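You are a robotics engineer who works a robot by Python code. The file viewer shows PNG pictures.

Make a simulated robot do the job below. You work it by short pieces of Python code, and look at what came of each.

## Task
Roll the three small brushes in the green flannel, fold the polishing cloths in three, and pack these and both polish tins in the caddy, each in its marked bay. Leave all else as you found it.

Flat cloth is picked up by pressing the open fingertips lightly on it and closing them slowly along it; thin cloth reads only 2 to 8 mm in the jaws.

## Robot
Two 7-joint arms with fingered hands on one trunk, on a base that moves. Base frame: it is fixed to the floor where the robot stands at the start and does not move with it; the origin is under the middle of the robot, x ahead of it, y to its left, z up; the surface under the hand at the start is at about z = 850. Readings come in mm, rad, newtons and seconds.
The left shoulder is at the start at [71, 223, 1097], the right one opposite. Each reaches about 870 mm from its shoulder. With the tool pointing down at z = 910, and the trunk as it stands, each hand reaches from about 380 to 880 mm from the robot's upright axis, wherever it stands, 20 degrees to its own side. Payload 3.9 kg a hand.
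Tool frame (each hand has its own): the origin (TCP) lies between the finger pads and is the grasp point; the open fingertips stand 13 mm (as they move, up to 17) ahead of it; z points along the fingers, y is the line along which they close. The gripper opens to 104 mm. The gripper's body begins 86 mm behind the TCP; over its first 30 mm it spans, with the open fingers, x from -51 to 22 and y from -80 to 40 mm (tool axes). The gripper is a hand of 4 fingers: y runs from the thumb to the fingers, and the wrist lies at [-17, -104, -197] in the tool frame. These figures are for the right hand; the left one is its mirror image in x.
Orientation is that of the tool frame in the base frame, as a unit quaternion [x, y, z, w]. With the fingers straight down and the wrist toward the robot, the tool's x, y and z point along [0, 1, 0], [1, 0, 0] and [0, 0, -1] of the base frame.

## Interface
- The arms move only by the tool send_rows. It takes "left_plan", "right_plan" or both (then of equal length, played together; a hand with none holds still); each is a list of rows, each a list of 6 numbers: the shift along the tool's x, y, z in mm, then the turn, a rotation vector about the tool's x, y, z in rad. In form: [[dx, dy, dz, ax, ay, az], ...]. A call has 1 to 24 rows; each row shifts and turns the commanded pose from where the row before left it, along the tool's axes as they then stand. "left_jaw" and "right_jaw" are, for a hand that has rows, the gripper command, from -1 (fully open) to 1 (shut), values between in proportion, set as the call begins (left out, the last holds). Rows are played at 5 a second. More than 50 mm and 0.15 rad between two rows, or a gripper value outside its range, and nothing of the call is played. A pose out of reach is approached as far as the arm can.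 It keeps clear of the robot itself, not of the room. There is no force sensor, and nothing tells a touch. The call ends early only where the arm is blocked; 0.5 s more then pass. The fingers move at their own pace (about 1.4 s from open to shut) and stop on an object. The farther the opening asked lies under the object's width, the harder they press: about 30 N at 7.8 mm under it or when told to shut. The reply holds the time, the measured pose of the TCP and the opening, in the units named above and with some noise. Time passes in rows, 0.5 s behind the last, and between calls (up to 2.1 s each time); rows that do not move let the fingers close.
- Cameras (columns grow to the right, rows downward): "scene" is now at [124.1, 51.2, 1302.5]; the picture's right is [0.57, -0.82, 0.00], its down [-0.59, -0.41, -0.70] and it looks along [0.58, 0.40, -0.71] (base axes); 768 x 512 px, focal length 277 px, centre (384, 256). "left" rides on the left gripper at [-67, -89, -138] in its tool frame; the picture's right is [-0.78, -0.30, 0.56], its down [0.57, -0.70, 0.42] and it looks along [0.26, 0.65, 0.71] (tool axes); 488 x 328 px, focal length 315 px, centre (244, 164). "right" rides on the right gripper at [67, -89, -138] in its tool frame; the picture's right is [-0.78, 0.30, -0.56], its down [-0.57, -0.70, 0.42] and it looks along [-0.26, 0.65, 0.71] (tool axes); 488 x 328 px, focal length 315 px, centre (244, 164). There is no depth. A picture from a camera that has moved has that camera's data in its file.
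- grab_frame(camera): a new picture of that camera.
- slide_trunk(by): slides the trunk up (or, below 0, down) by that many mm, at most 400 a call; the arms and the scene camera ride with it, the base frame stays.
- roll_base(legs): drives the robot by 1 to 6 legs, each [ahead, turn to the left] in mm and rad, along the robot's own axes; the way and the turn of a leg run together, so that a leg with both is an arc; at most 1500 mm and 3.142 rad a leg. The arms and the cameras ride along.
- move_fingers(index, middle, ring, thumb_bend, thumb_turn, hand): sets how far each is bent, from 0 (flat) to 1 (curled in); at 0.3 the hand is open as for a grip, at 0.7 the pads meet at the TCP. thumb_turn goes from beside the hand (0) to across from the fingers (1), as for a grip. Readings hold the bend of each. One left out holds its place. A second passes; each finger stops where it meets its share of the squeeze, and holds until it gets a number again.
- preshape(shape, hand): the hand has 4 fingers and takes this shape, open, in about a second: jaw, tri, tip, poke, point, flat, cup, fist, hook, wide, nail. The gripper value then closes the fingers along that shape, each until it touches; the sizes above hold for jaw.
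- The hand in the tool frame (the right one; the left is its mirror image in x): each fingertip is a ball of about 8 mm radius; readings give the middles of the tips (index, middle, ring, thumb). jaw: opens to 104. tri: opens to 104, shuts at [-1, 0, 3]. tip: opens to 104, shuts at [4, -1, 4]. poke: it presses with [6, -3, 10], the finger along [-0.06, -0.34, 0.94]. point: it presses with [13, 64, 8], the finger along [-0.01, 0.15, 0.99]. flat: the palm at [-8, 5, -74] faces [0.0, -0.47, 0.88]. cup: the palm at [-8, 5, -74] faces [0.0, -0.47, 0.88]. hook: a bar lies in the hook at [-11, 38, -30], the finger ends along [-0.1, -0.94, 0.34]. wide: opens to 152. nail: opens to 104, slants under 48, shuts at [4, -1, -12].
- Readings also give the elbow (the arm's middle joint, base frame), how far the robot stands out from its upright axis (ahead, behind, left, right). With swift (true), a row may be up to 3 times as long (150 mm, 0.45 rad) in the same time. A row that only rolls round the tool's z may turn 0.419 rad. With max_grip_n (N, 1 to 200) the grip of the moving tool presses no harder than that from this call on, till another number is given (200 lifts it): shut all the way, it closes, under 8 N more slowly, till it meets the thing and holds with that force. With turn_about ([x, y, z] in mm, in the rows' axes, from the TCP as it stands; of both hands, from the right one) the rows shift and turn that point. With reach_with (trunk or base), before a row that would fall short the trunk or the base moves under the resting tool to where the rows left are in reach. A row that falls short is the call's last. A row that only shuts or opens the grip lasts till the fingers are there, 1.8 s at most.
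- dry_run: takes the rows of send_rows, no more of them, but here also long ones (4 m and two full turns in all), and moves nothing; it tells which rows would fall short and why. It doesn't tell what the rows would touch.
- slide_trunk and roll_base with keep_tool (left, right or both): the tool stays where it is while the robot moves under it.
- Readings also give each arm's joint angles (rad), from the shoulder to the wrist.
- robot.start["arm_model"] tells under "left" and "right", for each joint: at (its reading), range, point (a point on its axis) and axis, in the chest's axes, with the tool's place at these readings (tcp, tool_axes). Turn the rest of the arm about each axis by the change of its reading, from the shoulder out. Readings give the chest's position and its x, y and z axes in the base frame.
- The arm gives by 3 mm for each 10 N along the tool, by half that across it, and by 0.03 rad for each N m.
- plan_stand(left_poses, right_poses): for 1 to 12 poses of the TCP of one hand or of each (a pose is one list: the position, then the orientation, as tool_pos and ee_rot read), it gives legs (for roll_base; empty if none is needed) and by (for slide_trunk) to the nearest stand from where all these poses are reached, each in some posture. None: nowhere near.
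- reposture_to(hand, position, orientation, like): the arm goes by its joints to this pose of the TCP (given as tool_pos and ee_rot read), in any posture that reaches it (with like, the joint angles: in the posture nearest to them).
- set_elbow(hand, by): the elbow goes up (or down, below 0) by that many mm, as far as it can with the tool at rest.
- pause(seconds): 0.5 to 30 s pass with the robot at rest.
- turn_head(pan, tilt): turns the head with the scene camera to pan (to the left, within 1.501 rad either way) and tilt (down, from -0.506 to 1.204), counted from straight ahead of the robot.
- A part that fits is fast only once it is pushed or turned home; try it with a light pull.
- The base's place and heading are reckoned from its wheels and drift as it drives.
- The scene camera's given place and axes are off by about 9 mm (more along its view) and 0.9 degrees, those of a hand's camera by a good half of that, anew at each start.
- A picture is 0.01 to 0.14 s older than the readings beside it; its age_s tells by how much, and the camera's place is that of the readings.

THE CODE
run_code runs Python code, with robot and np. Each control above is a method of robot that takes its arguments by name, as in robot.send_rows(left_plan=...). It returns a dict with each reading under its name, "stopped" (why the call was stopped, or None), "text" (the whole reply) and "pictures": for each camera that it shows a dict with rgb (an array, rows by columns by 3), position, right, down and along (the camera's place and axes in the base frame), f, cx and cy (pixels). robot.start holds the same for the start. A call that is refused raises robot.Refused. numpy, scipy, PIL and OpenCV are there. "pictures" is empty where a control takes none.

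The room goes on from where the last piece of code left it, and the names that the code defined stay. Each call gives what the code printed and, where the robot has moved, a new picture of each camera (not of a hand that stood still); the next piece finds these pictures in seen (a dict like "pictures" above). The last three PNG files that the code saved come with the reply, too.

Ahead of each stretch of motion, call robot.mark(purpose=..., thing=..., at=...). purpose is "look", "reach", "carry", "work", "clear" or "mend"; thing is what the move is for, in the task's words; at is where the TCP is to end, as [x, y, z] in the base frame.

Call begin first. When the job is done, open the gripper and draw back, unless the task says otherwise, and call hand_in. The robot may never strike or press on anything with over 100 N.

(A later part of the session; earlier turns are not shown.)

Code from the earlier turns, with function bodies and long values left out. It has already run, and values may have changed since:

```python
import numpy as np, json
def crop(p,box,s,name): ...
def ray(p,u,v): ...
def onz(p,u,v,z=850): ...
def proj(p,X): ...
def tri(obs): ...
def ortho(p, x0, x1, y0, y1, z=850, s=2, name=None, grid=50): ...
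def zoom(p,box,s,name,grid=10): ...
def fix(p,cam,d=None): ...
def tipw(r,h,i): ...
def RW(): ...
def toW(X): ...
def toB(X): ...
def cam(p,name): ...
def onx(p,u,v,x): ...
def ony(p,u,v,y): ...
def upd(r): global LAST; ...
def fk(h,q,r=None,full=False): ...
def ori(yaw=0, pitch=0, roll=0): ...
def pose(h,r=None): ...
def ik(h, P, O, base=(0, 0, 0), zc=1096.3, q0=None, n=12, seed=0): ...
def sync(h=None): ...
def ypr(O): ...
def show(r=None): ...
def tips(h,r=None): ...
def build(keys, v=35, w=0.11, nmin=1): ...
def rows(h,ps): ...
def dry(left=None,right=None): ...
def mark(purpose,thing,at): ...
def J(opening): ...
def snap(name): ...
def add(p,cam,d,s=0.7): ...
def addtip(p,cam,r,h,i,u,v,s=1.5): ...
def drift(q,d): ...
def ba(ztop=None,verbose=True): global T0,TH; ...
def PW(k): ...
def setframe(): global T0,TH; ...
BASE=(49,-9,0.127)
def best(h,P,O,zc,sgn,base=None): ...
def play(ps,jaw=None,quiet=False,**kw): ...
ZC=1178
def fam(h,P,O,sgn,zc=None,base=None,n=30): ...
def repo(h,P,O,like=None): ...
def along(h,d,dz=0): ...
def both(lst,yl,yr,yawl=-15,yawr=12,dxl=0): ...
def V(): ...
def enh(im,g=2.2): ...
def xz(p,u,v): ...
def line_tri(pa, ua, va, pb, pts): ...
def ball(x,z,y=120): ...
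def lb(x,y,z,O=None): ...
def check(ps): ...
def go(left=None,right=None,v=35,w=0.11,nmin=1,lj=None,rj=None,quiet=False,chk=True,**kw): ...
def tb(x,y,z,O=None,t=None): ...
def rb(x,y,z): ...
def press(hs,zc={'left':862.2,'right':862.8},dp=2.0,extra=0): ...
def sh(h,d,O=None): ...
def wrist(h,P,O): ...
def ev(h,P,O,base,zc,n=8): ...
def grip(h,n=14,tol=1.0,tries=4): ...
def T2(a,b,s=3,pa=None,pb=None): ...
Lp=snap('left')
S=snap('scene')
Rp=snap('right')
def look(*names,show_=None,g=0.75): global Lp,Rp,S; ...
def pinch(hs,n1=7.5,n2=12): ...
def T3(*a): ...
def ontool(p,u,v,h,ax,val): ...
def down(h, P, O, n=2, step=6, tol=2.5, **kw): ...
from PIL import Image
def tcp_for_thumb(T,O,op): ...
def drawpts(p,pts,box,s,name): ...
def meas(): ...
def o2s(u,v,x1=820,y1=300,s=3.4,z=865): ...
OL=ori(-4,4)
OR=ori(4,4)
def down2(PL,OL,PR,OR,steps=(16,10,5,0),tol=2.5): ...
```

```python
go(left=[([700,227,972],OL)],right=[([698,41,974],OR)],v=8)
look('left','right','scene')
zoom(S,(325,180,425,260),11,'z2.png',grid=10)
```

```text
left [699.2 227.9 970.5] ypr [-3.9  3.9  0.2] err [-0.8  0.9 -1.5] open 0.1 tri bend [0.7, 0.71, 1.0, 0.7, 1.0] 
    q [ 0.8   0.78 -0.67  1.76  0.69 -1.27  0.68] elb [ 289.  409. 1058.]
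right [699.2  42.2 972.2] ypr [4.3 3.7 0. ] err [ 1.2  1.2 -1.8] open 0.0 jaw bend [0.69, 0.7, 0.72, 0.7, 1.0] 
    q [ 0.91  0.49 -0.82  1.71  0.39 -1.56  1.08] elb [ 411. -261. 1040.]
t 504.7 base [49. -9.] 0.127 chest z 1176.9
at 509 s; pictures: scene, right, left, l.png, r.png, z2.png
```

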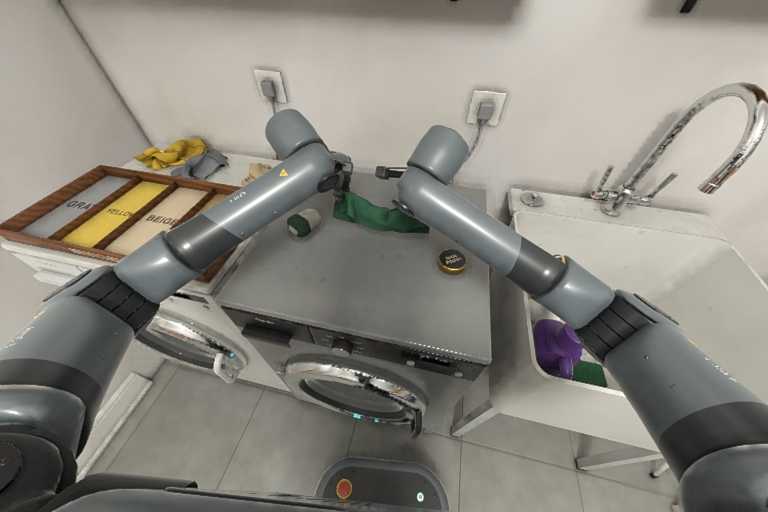

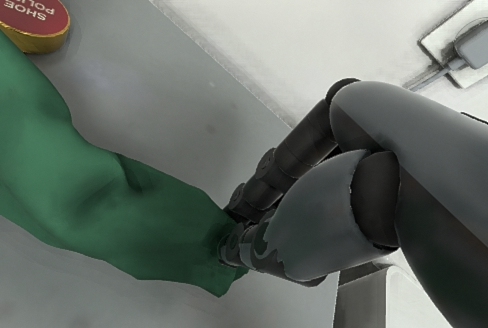

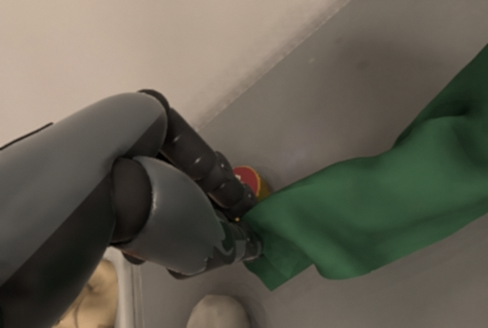

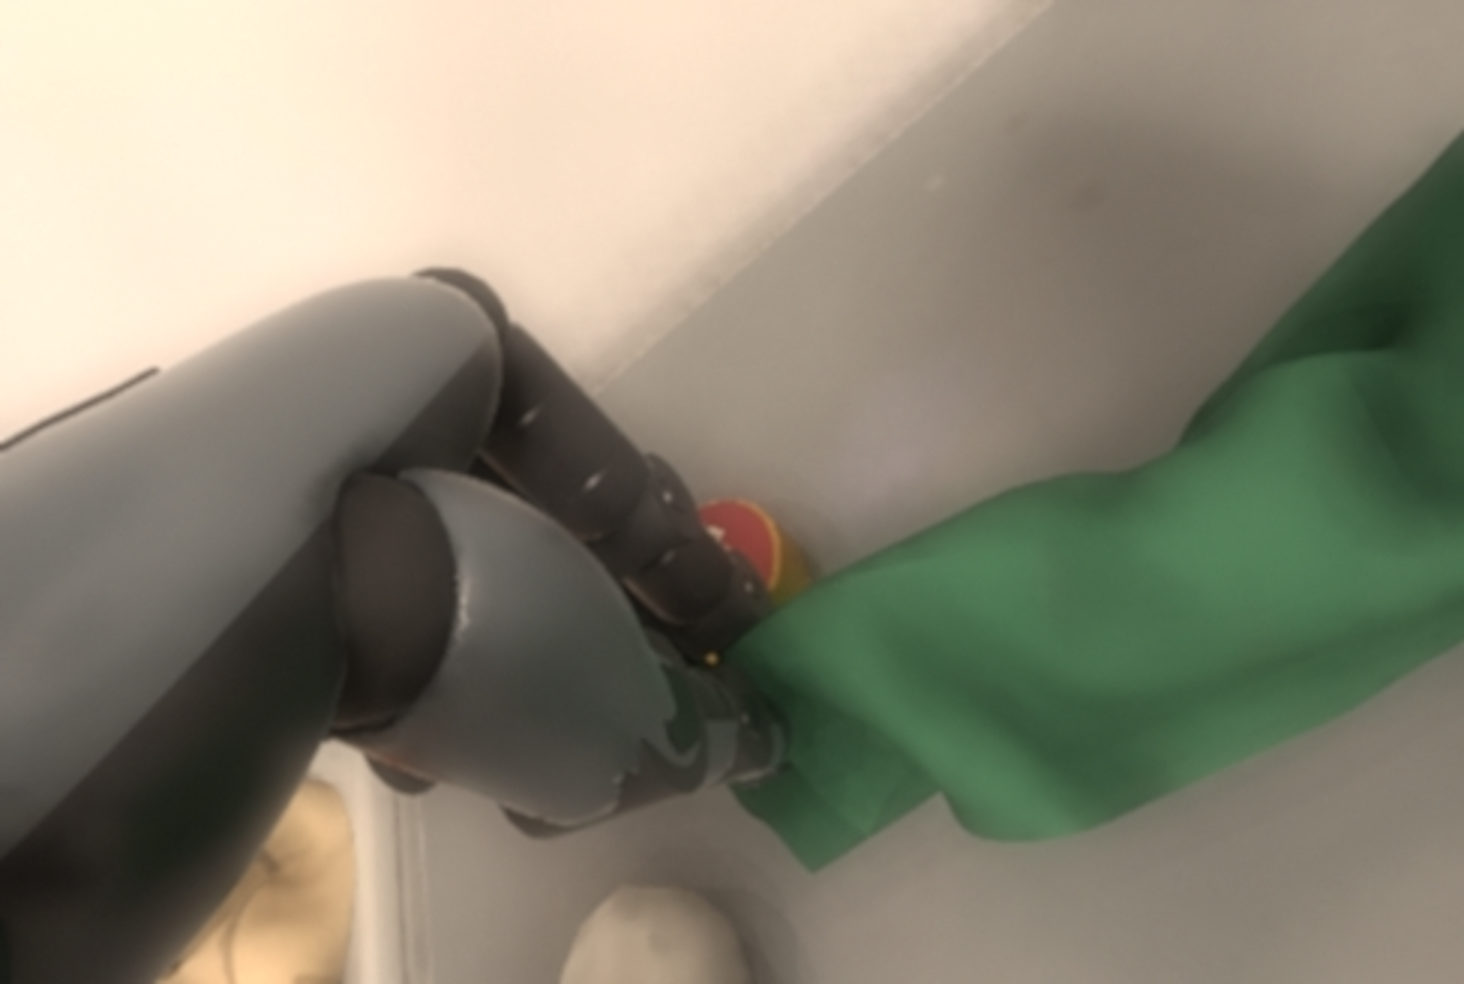

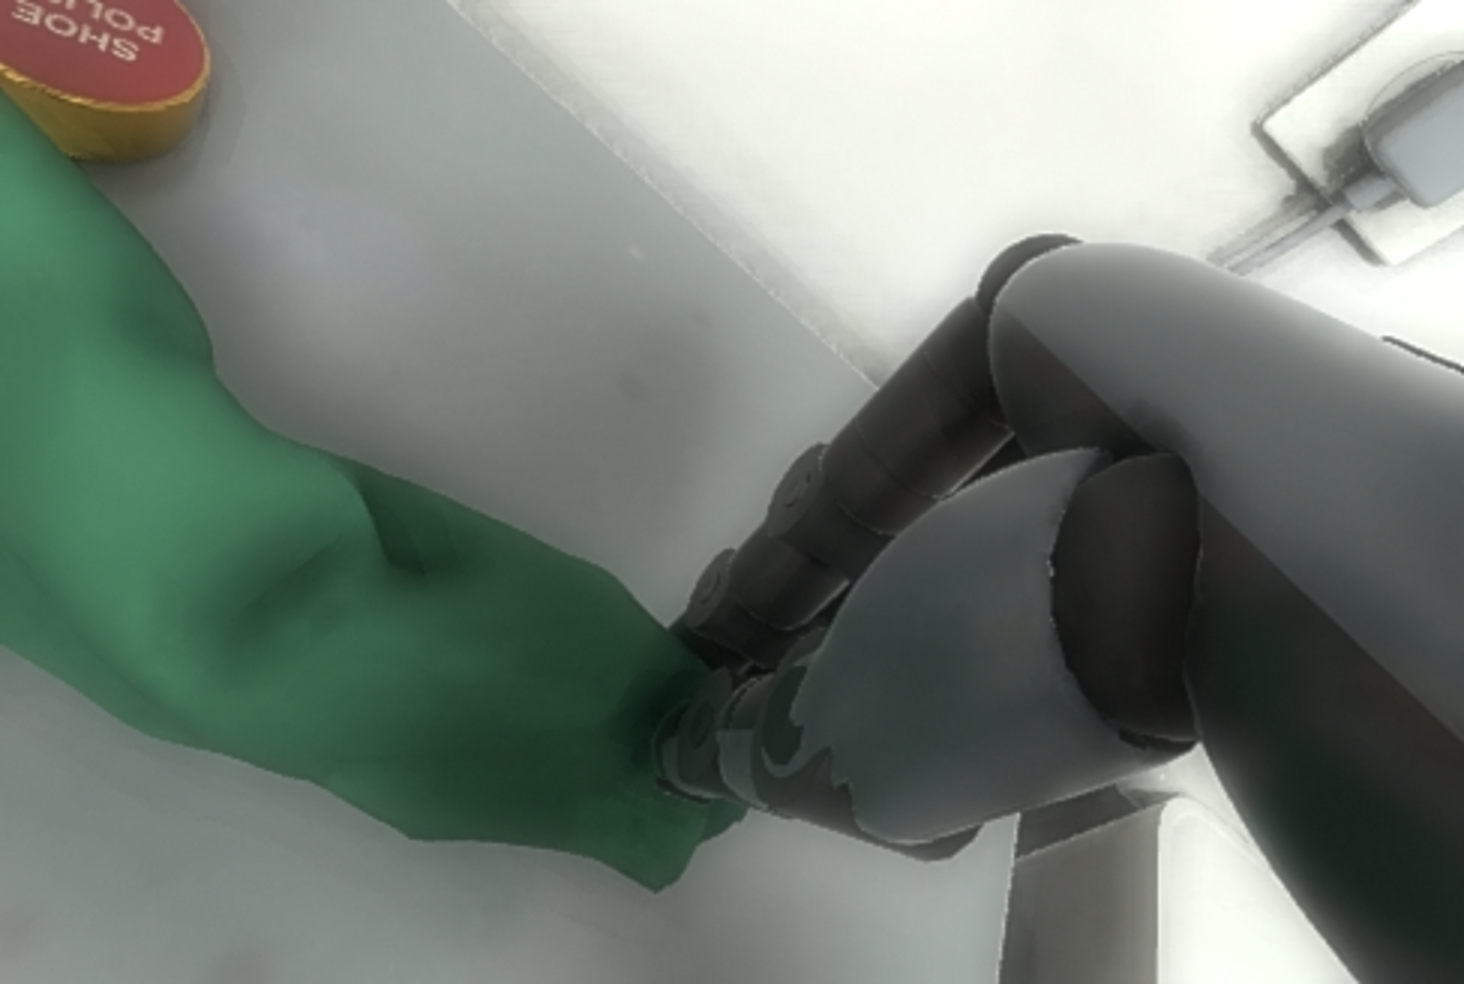

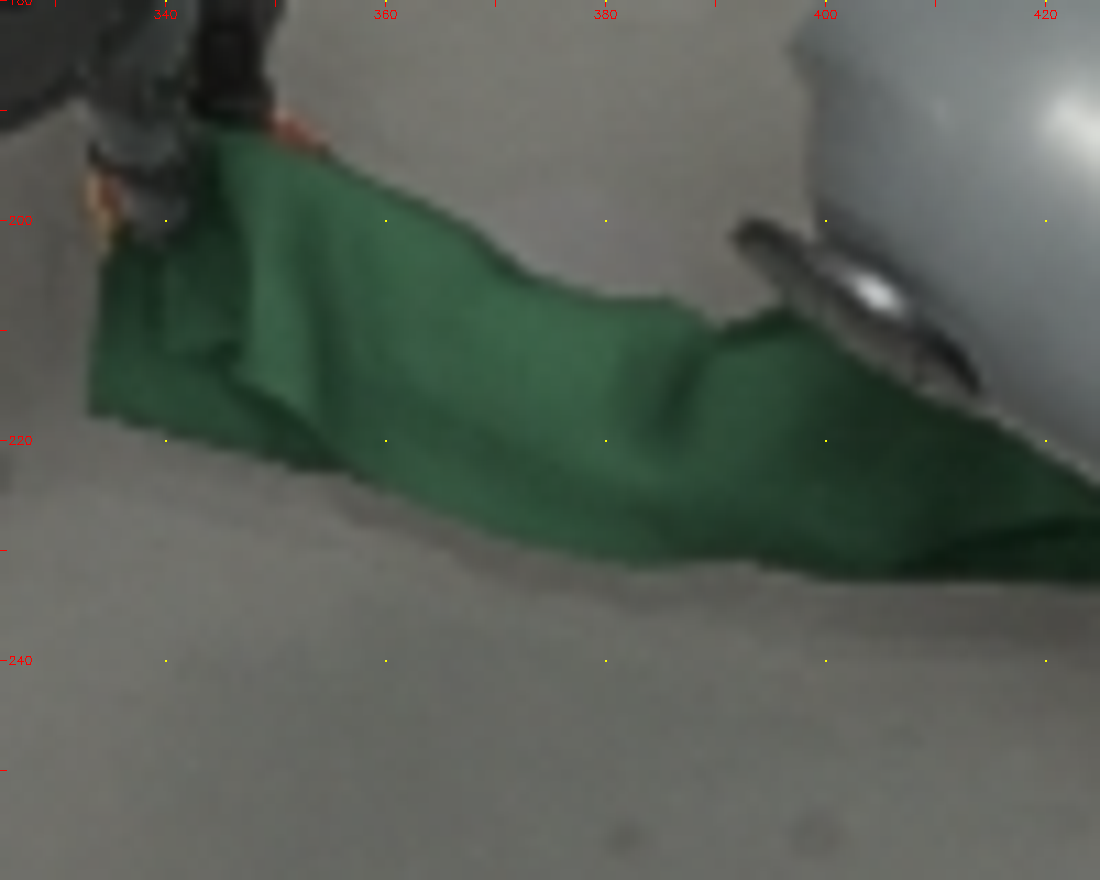

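```python
print('low left corner',tri([(S,333.2,217.6),(Lp,813/3,869/3)]))
print('A',tri([(S,340,212),(Lp,873/3,828/3)]))
zoom(S,(385,195,445,250),18,'z.png',grid=5)
zoom(Rp,(190,240,270,310),12,'z2.png',grid=10)
for (u,v) in ((345,221),(355,223.5),(410,232.8),(428,233)):
    print((u,v),[onz(S,u,v,z).round(0) for z in (855,870,885)])
```

```text
low left corner (array([697.00356705, 259.57816763, 896.43917224]), [array([-0.2, -0.1]), array([ 0.7, -0.4])])
A (array([678.02346811, 228.61771238, 936.06251357]), [array([0.5, 0.1]), array([-1.6,  1.2])])
(345, 221) [array([735., 242., 855.]), array([719., 236., 870.]), array([703., 230., 885.])]
(355, 223.5) [array([731., 212., 855.]), array([715., 207., 870.]), array([700., 201., 885.])]
(410, 232.8) [array([728.,  56., 855.]), array([713.,  55., 870.]), array([697.,  54., 885.])]
(428, 233) [array([738.,   8., 855.]), array([723.,   9., 870.]), array([707.,   9., 885.])]
at 509 s; pictures: z.png, z2.png
```

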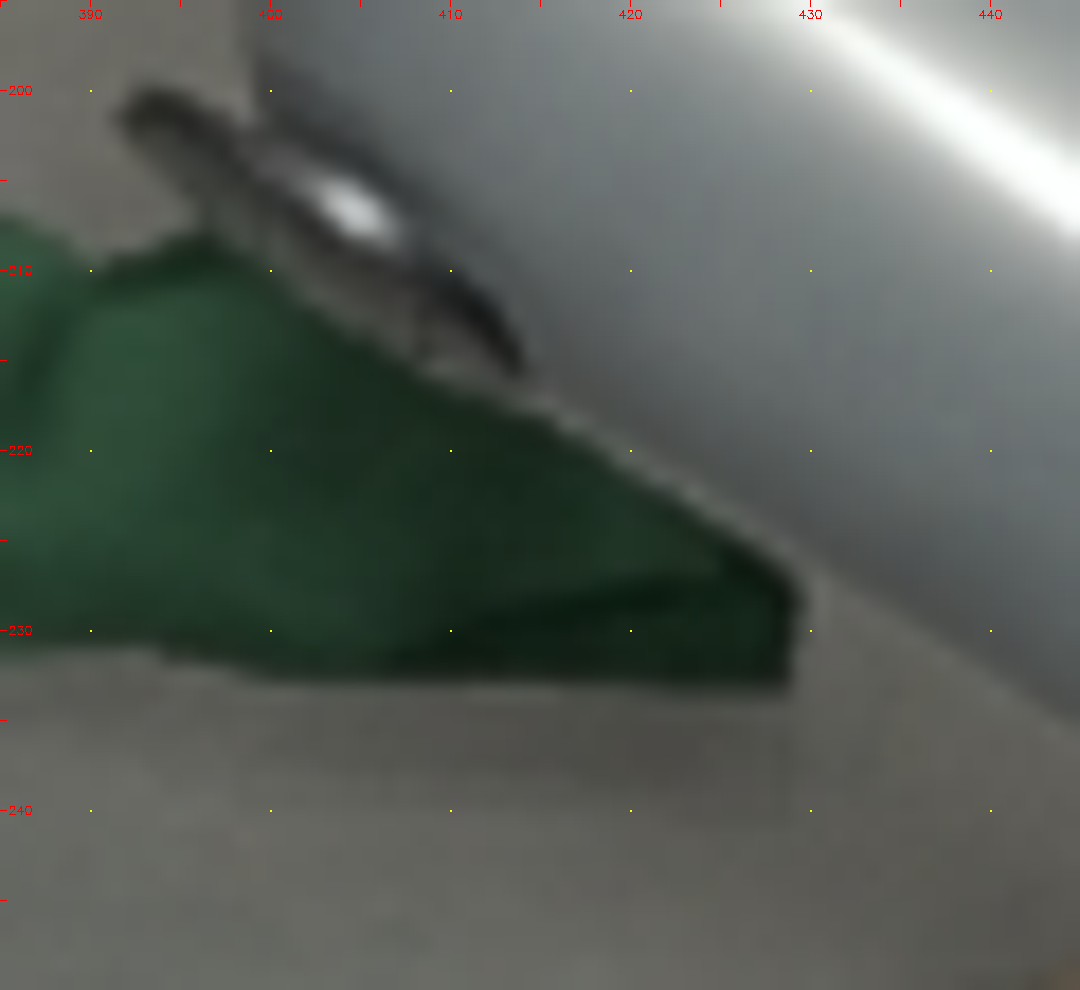

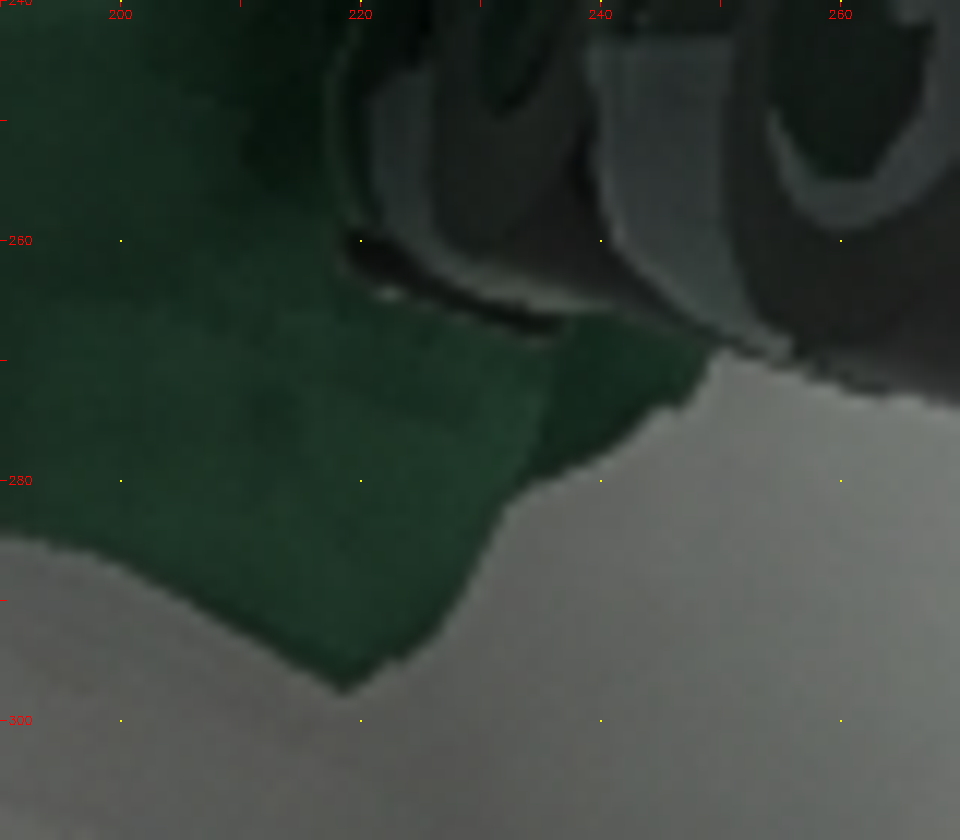

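```python
show()
look('scene','left','right')
```

```text
left [699.2 227.9 970.5] ypr [-3.9  3.9  0.2] err [-0.8  0.9 -1.5] open 0.1 tri bend [0.7, 0.71, 1.0, 0.7, 1.0] 
    q [ 0.8   0.78 -0.67  1.76  0.69 -1.27  0.68] elb [ 289.  409. 1058.]
right [699.2  42.2 972.2] ypr [4.3 3.7 0. ] err [ 1.2  1.2 -1.8] open 0.0 jaw bend [0.69, 0.7, 0.72, 0.7, 1.0] 
    q [ 0.91  0.49 -0.82  1.71  0.39 -1.56  1.08] elb [ 411. -261. 1040.]
t 504.7 base [49. -9.] 0.127 chest z 1176.9
at 513 s; pictures: l.png, r.png
```

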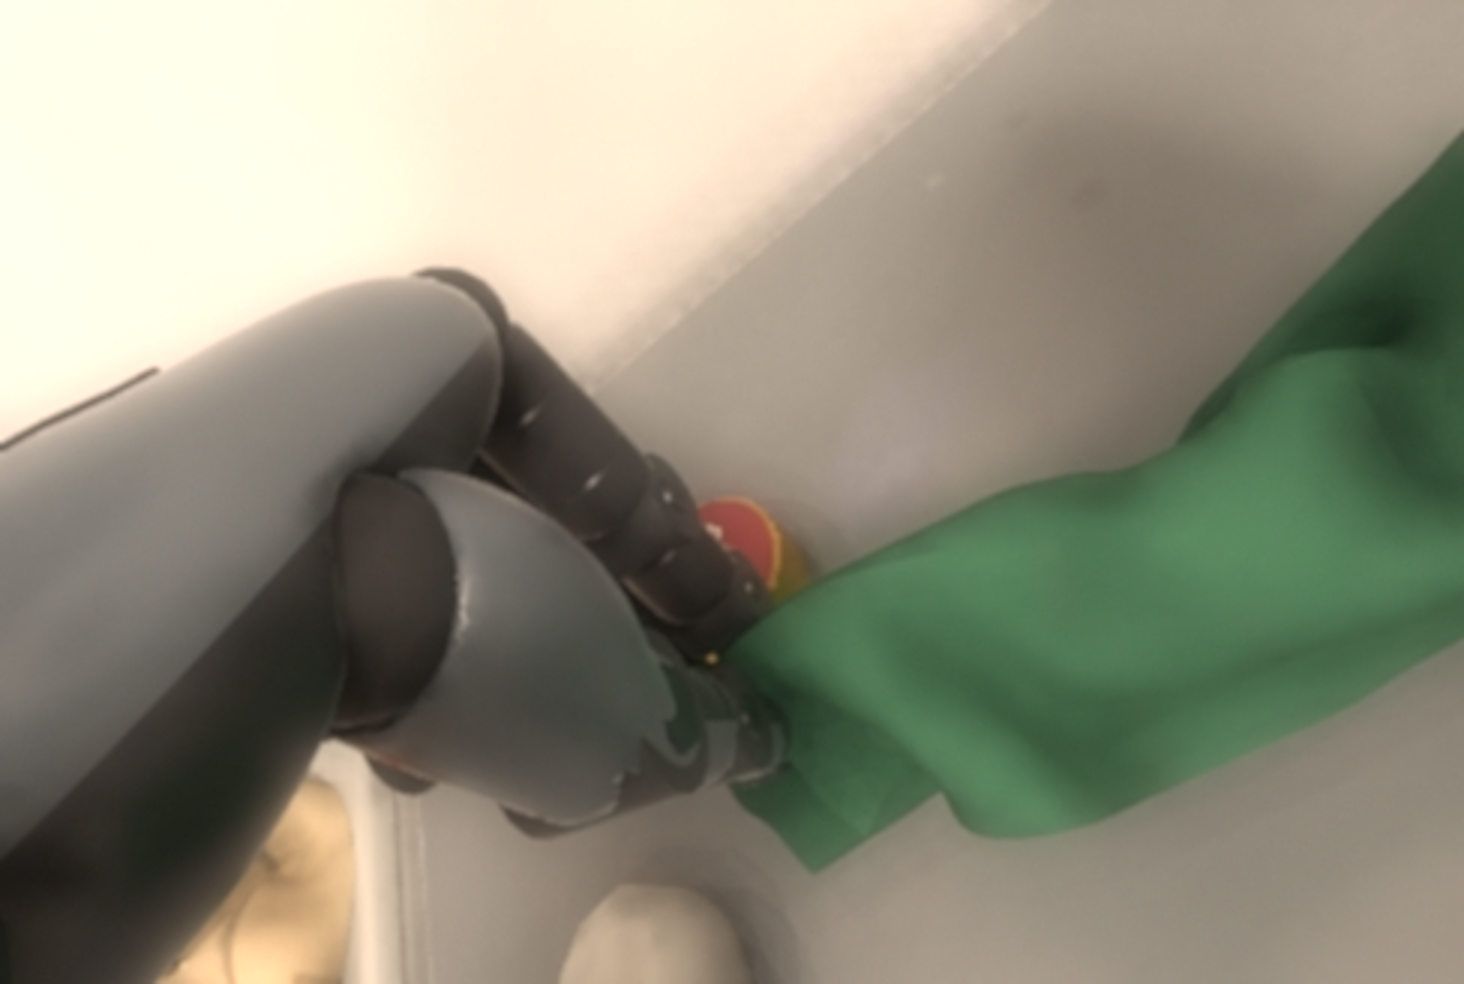

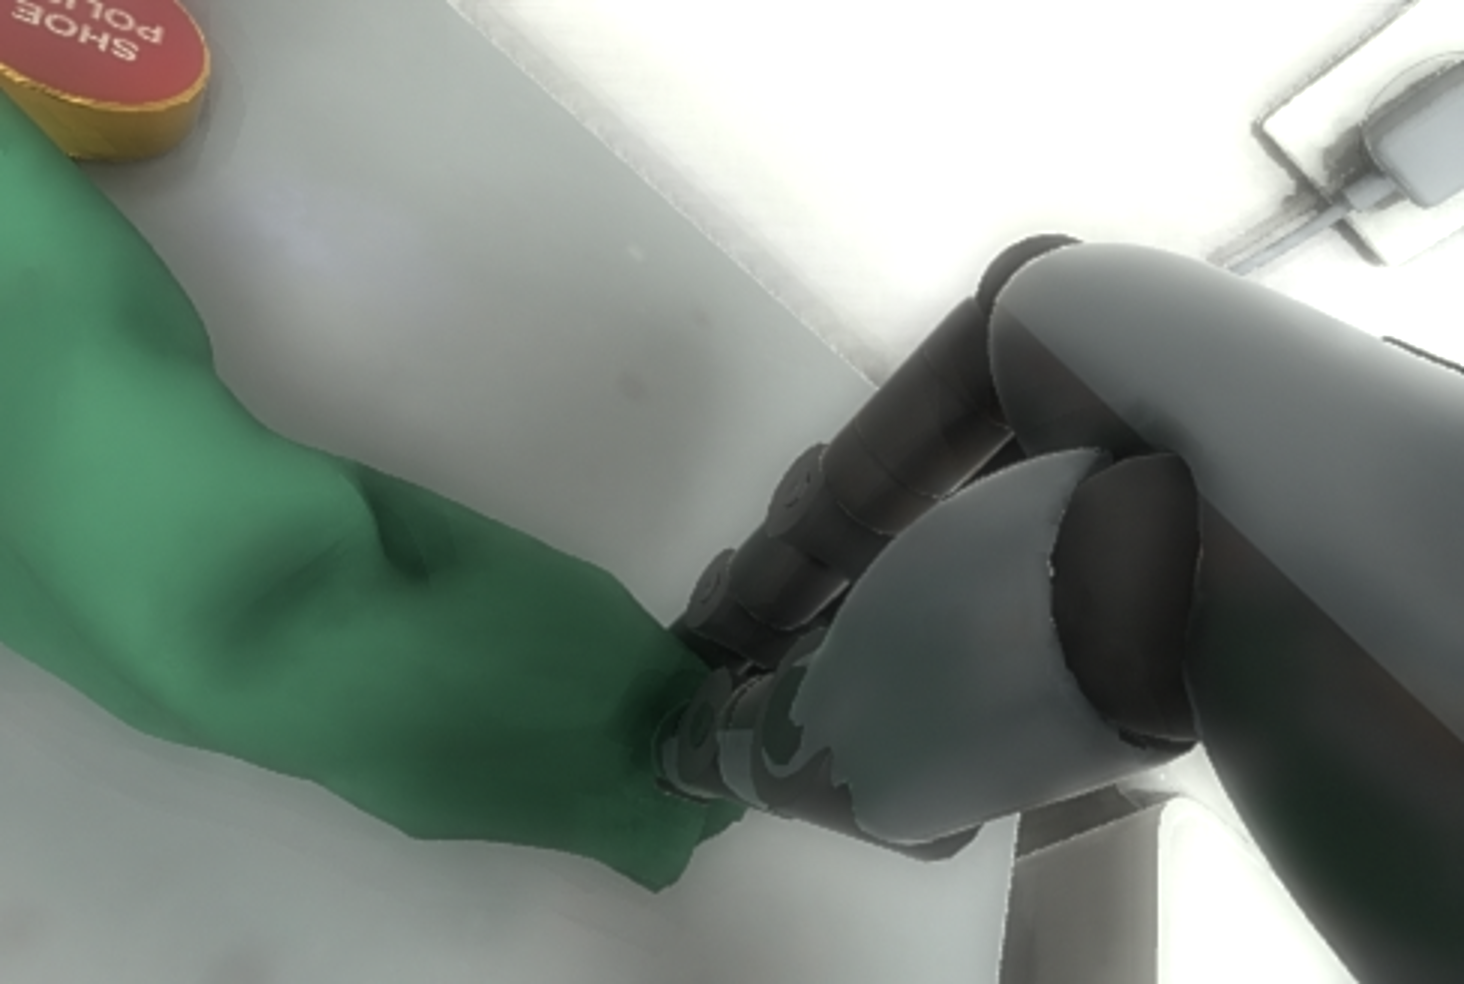

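```python
Image.fromarray(enh(np.array(Image.fromarray(S['rgb']).resize((1536,1024),Image.BICUBIC)),0.85)).save('s.png')
print(proj(S,np.array([700,134,900])))
zoom(S,(260,100,480,260),6,'z.png');
```

```text
[379.93532294 222.9861564 ]
at 513 s; pictures: s.png, z.png
```

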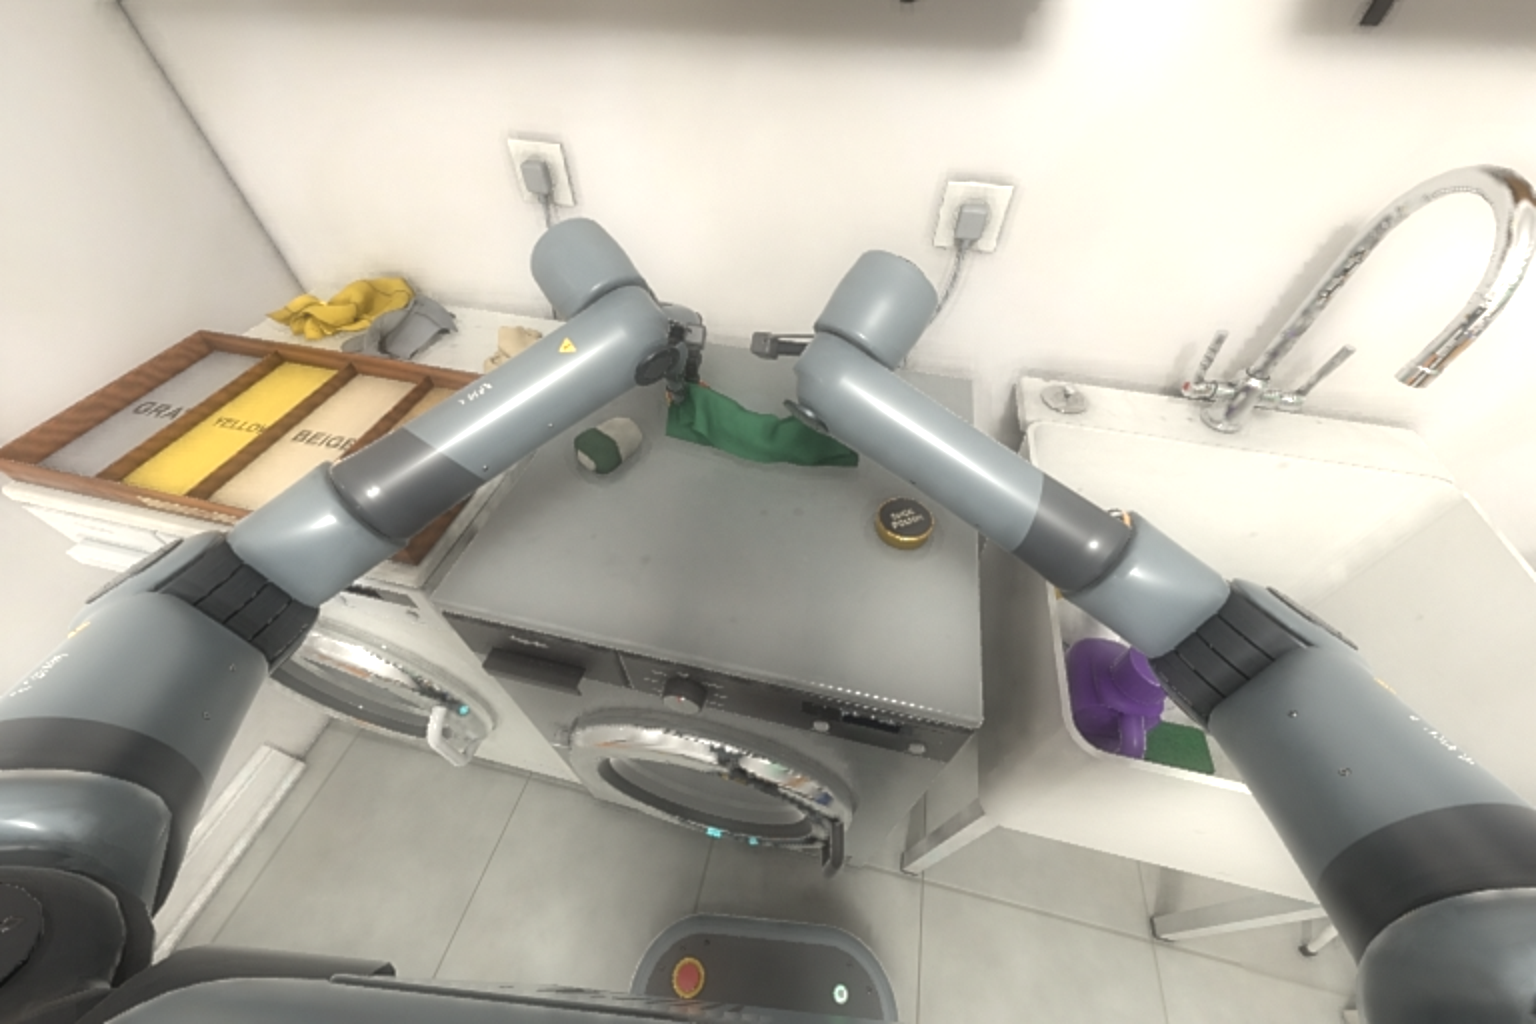

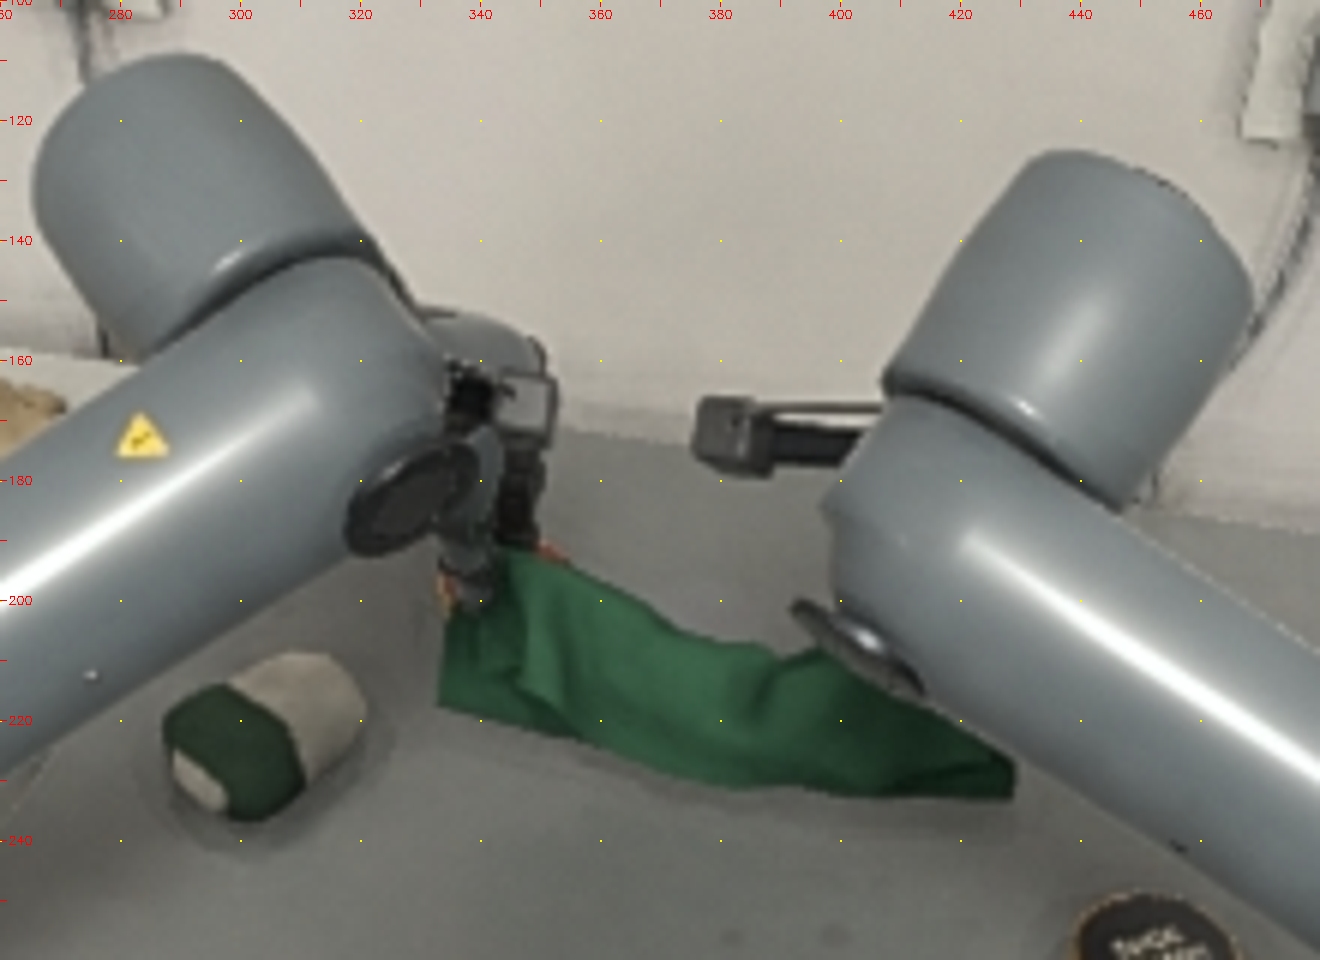

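```python
print(BASE,ZC)
def rollposes(C,phi,yl,yr,half=93,pit=6):
    c,s=np.cos(np.radians(phi)),np.sin(np.radians(phi))
    ax=np.array([-s,c,0.])
    return (np.array(C)+half*ax+[0,0,-1],ori(yl,pit)),(np.array(C)-half*ax+[0,0,1],ori(yr,pit))
A1=rollposes((694,134,1005),14,3,15,pit=5)
A2=rollposes((688,134,1025),36,15,33,pit=8)
A3=rollposes((685,134,1030),60,27,51,pit=12)
print(dry([A1[0],A2[0],A3[0]],[A1[1],A2[1],A3[1]]))
for b in [BASE,(-37,-20,0.127),(-37,-20,0.3),(-37,-20,0.479)]:
    print(b); print(' L',ev('left',*A3[0],b,ZC)); print(' R',ev('right',*A3[1],b,ZC))
```

```text
(49, -9, 0.127) 1178
every row is in reach
None
(49, -9, 0.127)
 L m=0.14 q=[0.5, -0.3, -0.3, 1.9, -0.7, -1.7, 0.5] e=[244.0, 145.0, 940.0]
 R m=1.07 q=[1.4, 0.8, -1.2, 1.4, 1.3, -0.7, 0.3] e=[446.0, -290.0, 1189.0]
(-37, -20, 0.127)
 L m=0.29 q=[0.9, 0.5, -0.7, 1.8, 0.2, -1.7, 1.2] e=[237.0, 336.0, 1040.0]
 R m=0.58 q=[1.6, 0.4, -1.4, 0.6, 2.0, -0.7, -0.3] e=[366.0, -176.0, 1218.0]
(-37, -20, 0.3)
 L m=0.38 q=[1.0, 0.3, -0.8, 1.6, 0.2, -1.6, 1.1] e=[217.0, 321.0, 1053.0]
 R m=0.96 q=[1.1, 0.6, -0.6, 1.1, 1.1, -1.0, -0.1] e=[393.0, -206.0, 1115.0]
(-37, -20, 0.479)
 L m=0.48 q=[1.1, 0.1, -0.9, 1.4, 0.2, -1.5, 1.1] e=[193.0, 301.0, 1073.0]
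 R m=0.93 q=[0.9, 0.8, -0.4, 1.3, 1.1, -1.1, -0.0] e=[413.0, -226.0, 1095.0]
at 516 s; pictures: scene
```

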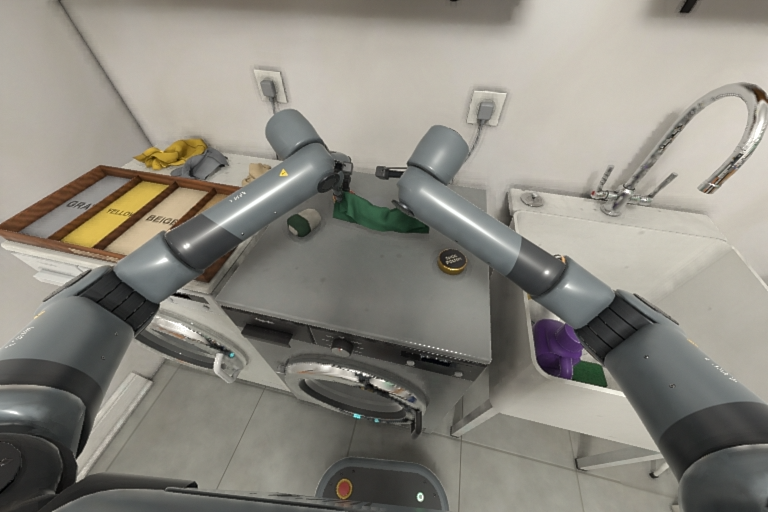

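```python
mark('carry','roll of brushes to the BRUSHES bay',(619,600,885))
A1=rollposes((697,134,1003),8,0,10,pit=5)
A2=rollposes((690,134,1025),30,12,28,pit=8)
go(left=[A1[0],A2[0]],right=[A1[1],A2[1]],v=14,w=0.07)
look('scene','left','right')
zoom(S,(280,110,480,260),6,'z.png');
```

```text
left [ 643.1  215.4 1023.9] ypr [11.9  7.9 -0.3] err [-0.4  0.8 -0.1] open 0.1 tri bend [0.7, 0.71, 1.0, 0.7, 1.0] 
    q [ 0.76  0.81 -0.64  2.05  0.49 -1.58  1.04] elb [ 277.  418. 1052.]
right [ 736.3   55.6 1023.3] ypr [28.4  8.  -0.2] err [-0.2  2.1 -2.7] open 0.0 jaw bend [0.69, 0.7, 0.72, 0.7, 1.0] 
    q [ 1.    0.56 -0.73  1.64  0.66 -1.28  0.63] elb [ 422. -274. 1073.]
t 517.7 base [49. -9.] 0.127 chest z 1176.8
at 520 s; pictures: scene, right, left, l.png, r.png, z.png
```

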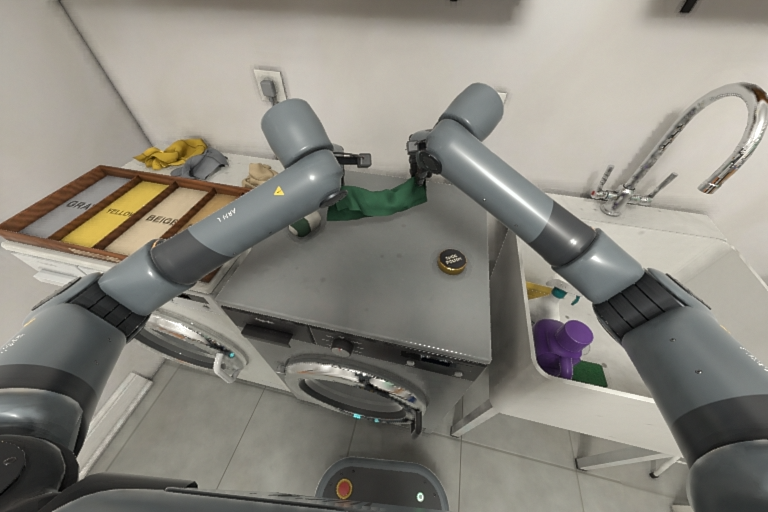

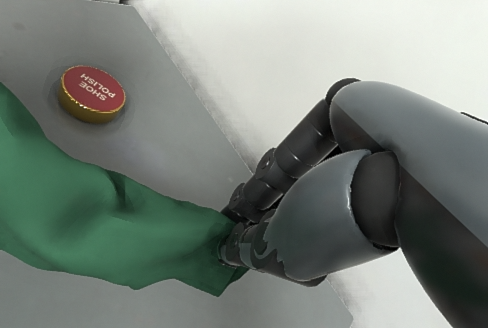

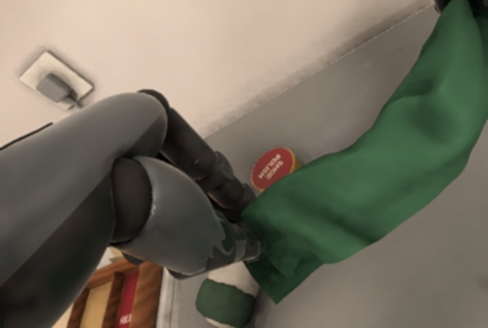

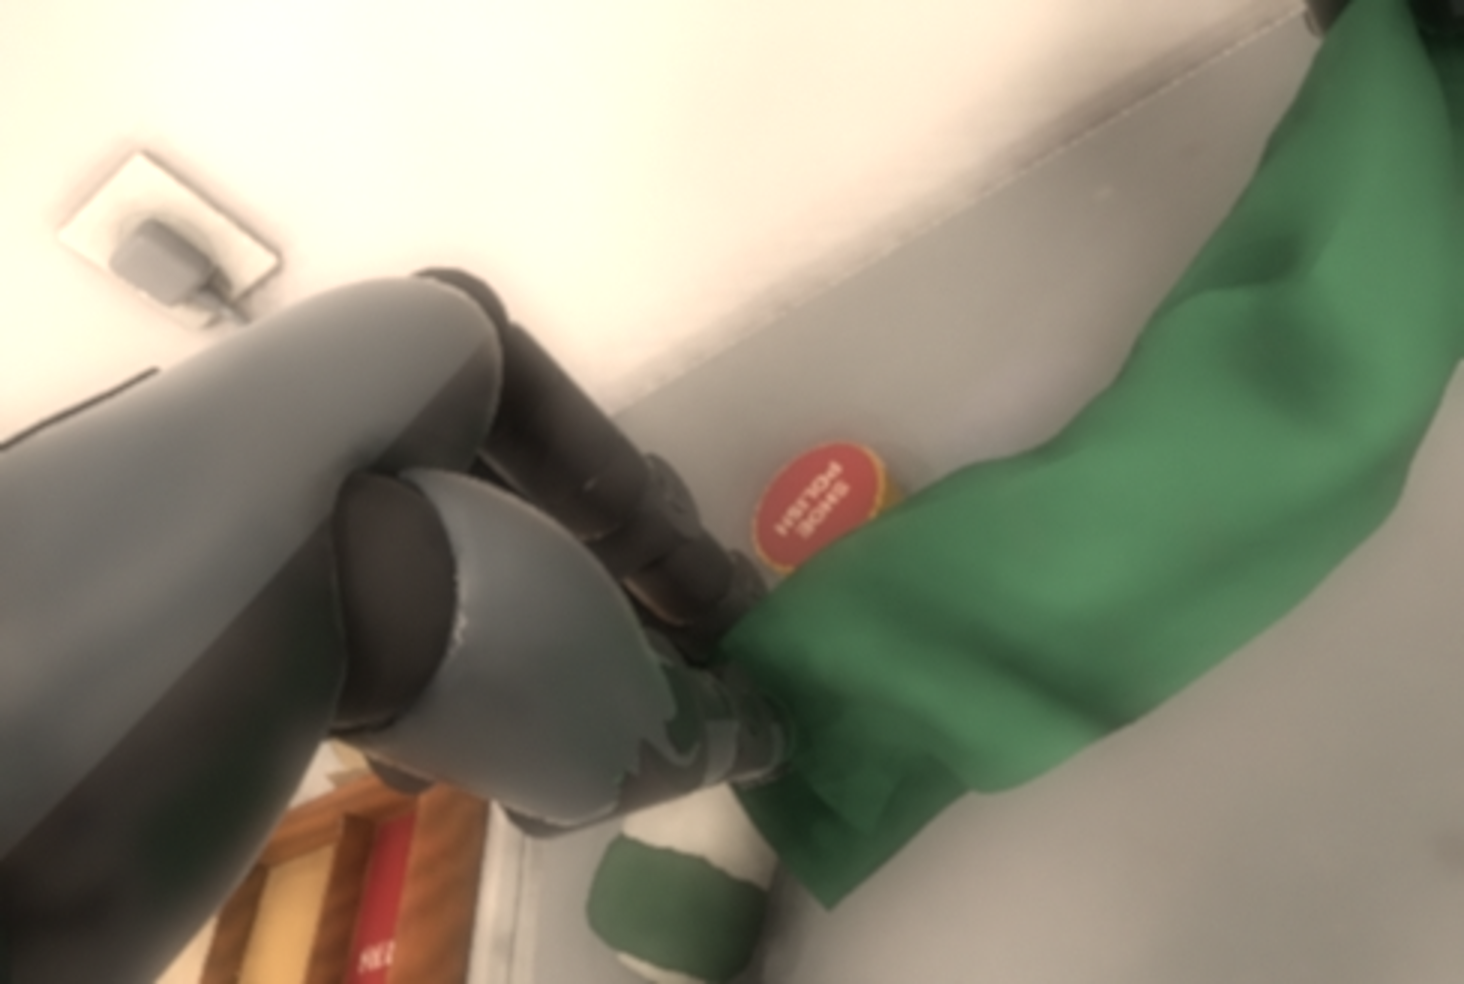

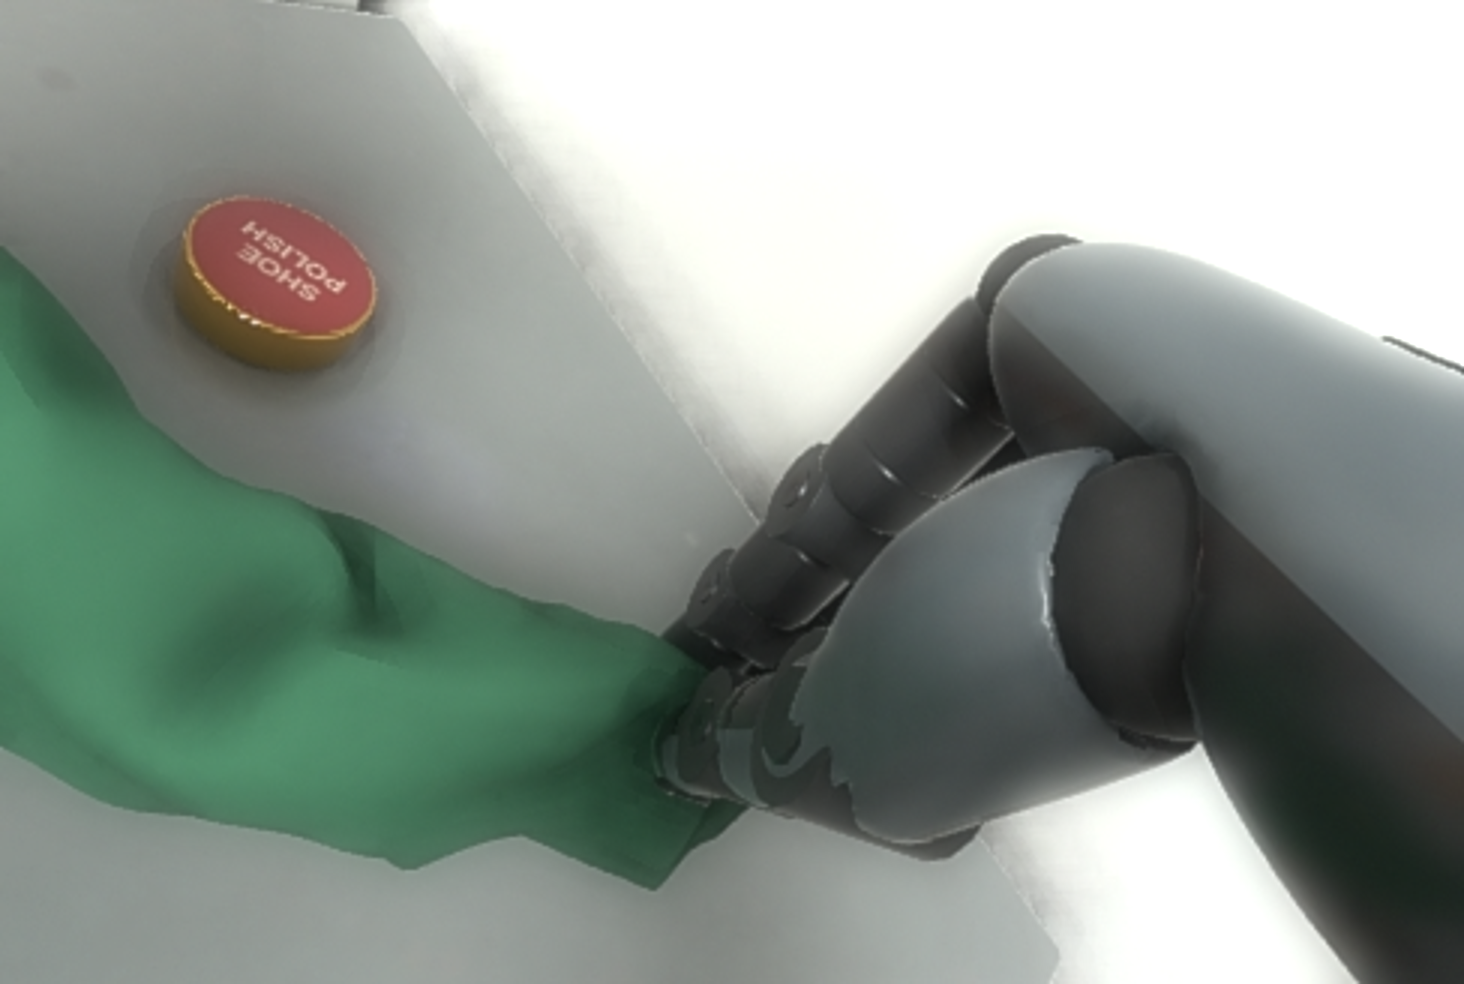

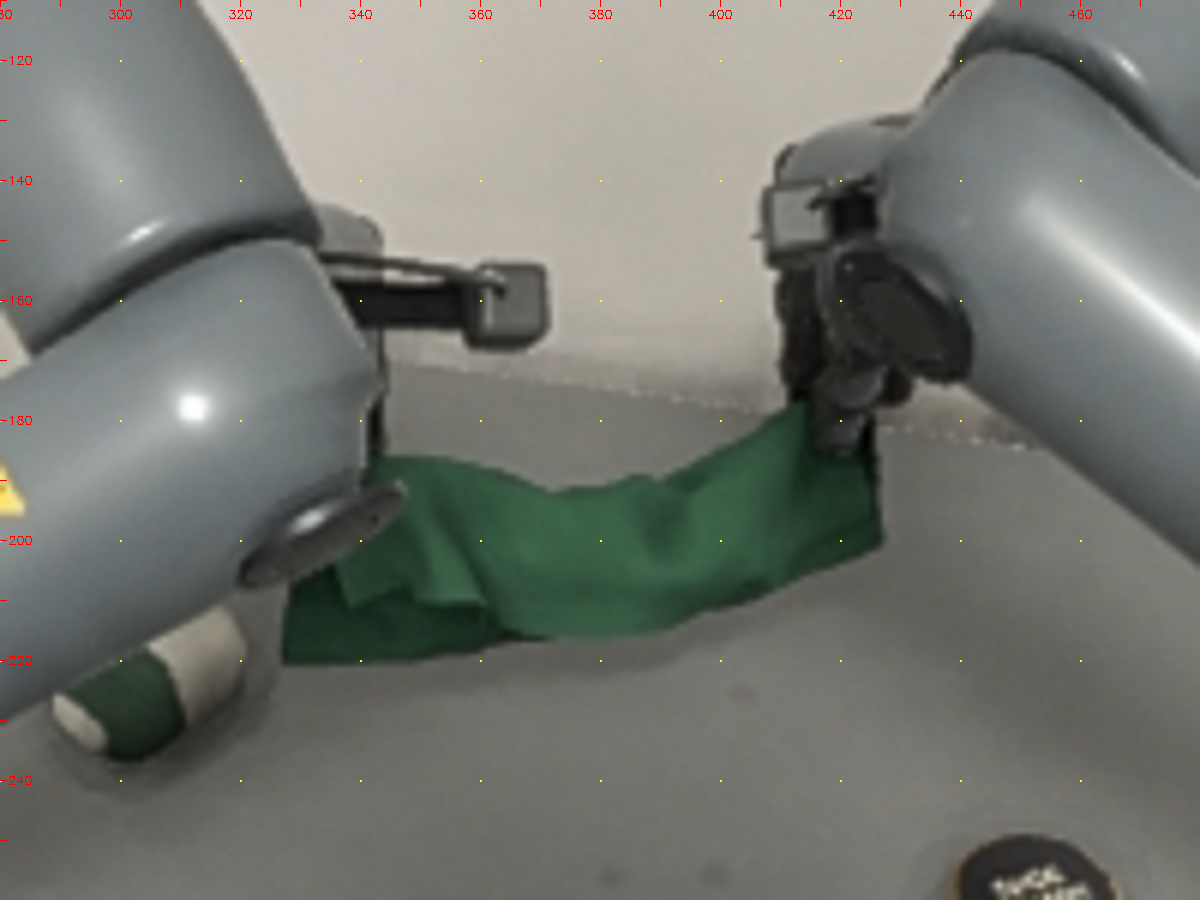

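```python
ims=[ortho(p,600,900,-50,330,z=856,s=1.5) for p in (S,Lp,Rp)]
Image.fromarray(enh(np.hstack(ims),0.8)).save('o.png')
print(tri([(S,327,220.5),(Lp,830/3,908/3)]))
print(tri([(S,427,200),(Rp,657/3,888/3)]))
```

```text
(array([622.71963866, 240.24759836, 953.38693559]), [array([0.4, 0.2]), array([-1.4,  0. ])])
(array([745.30555457,  25.86732673, 957.44983849]), [array([-0.1,  0. ]), array([0.4, 0.2])])
at 520 s; pictures: o.png
```

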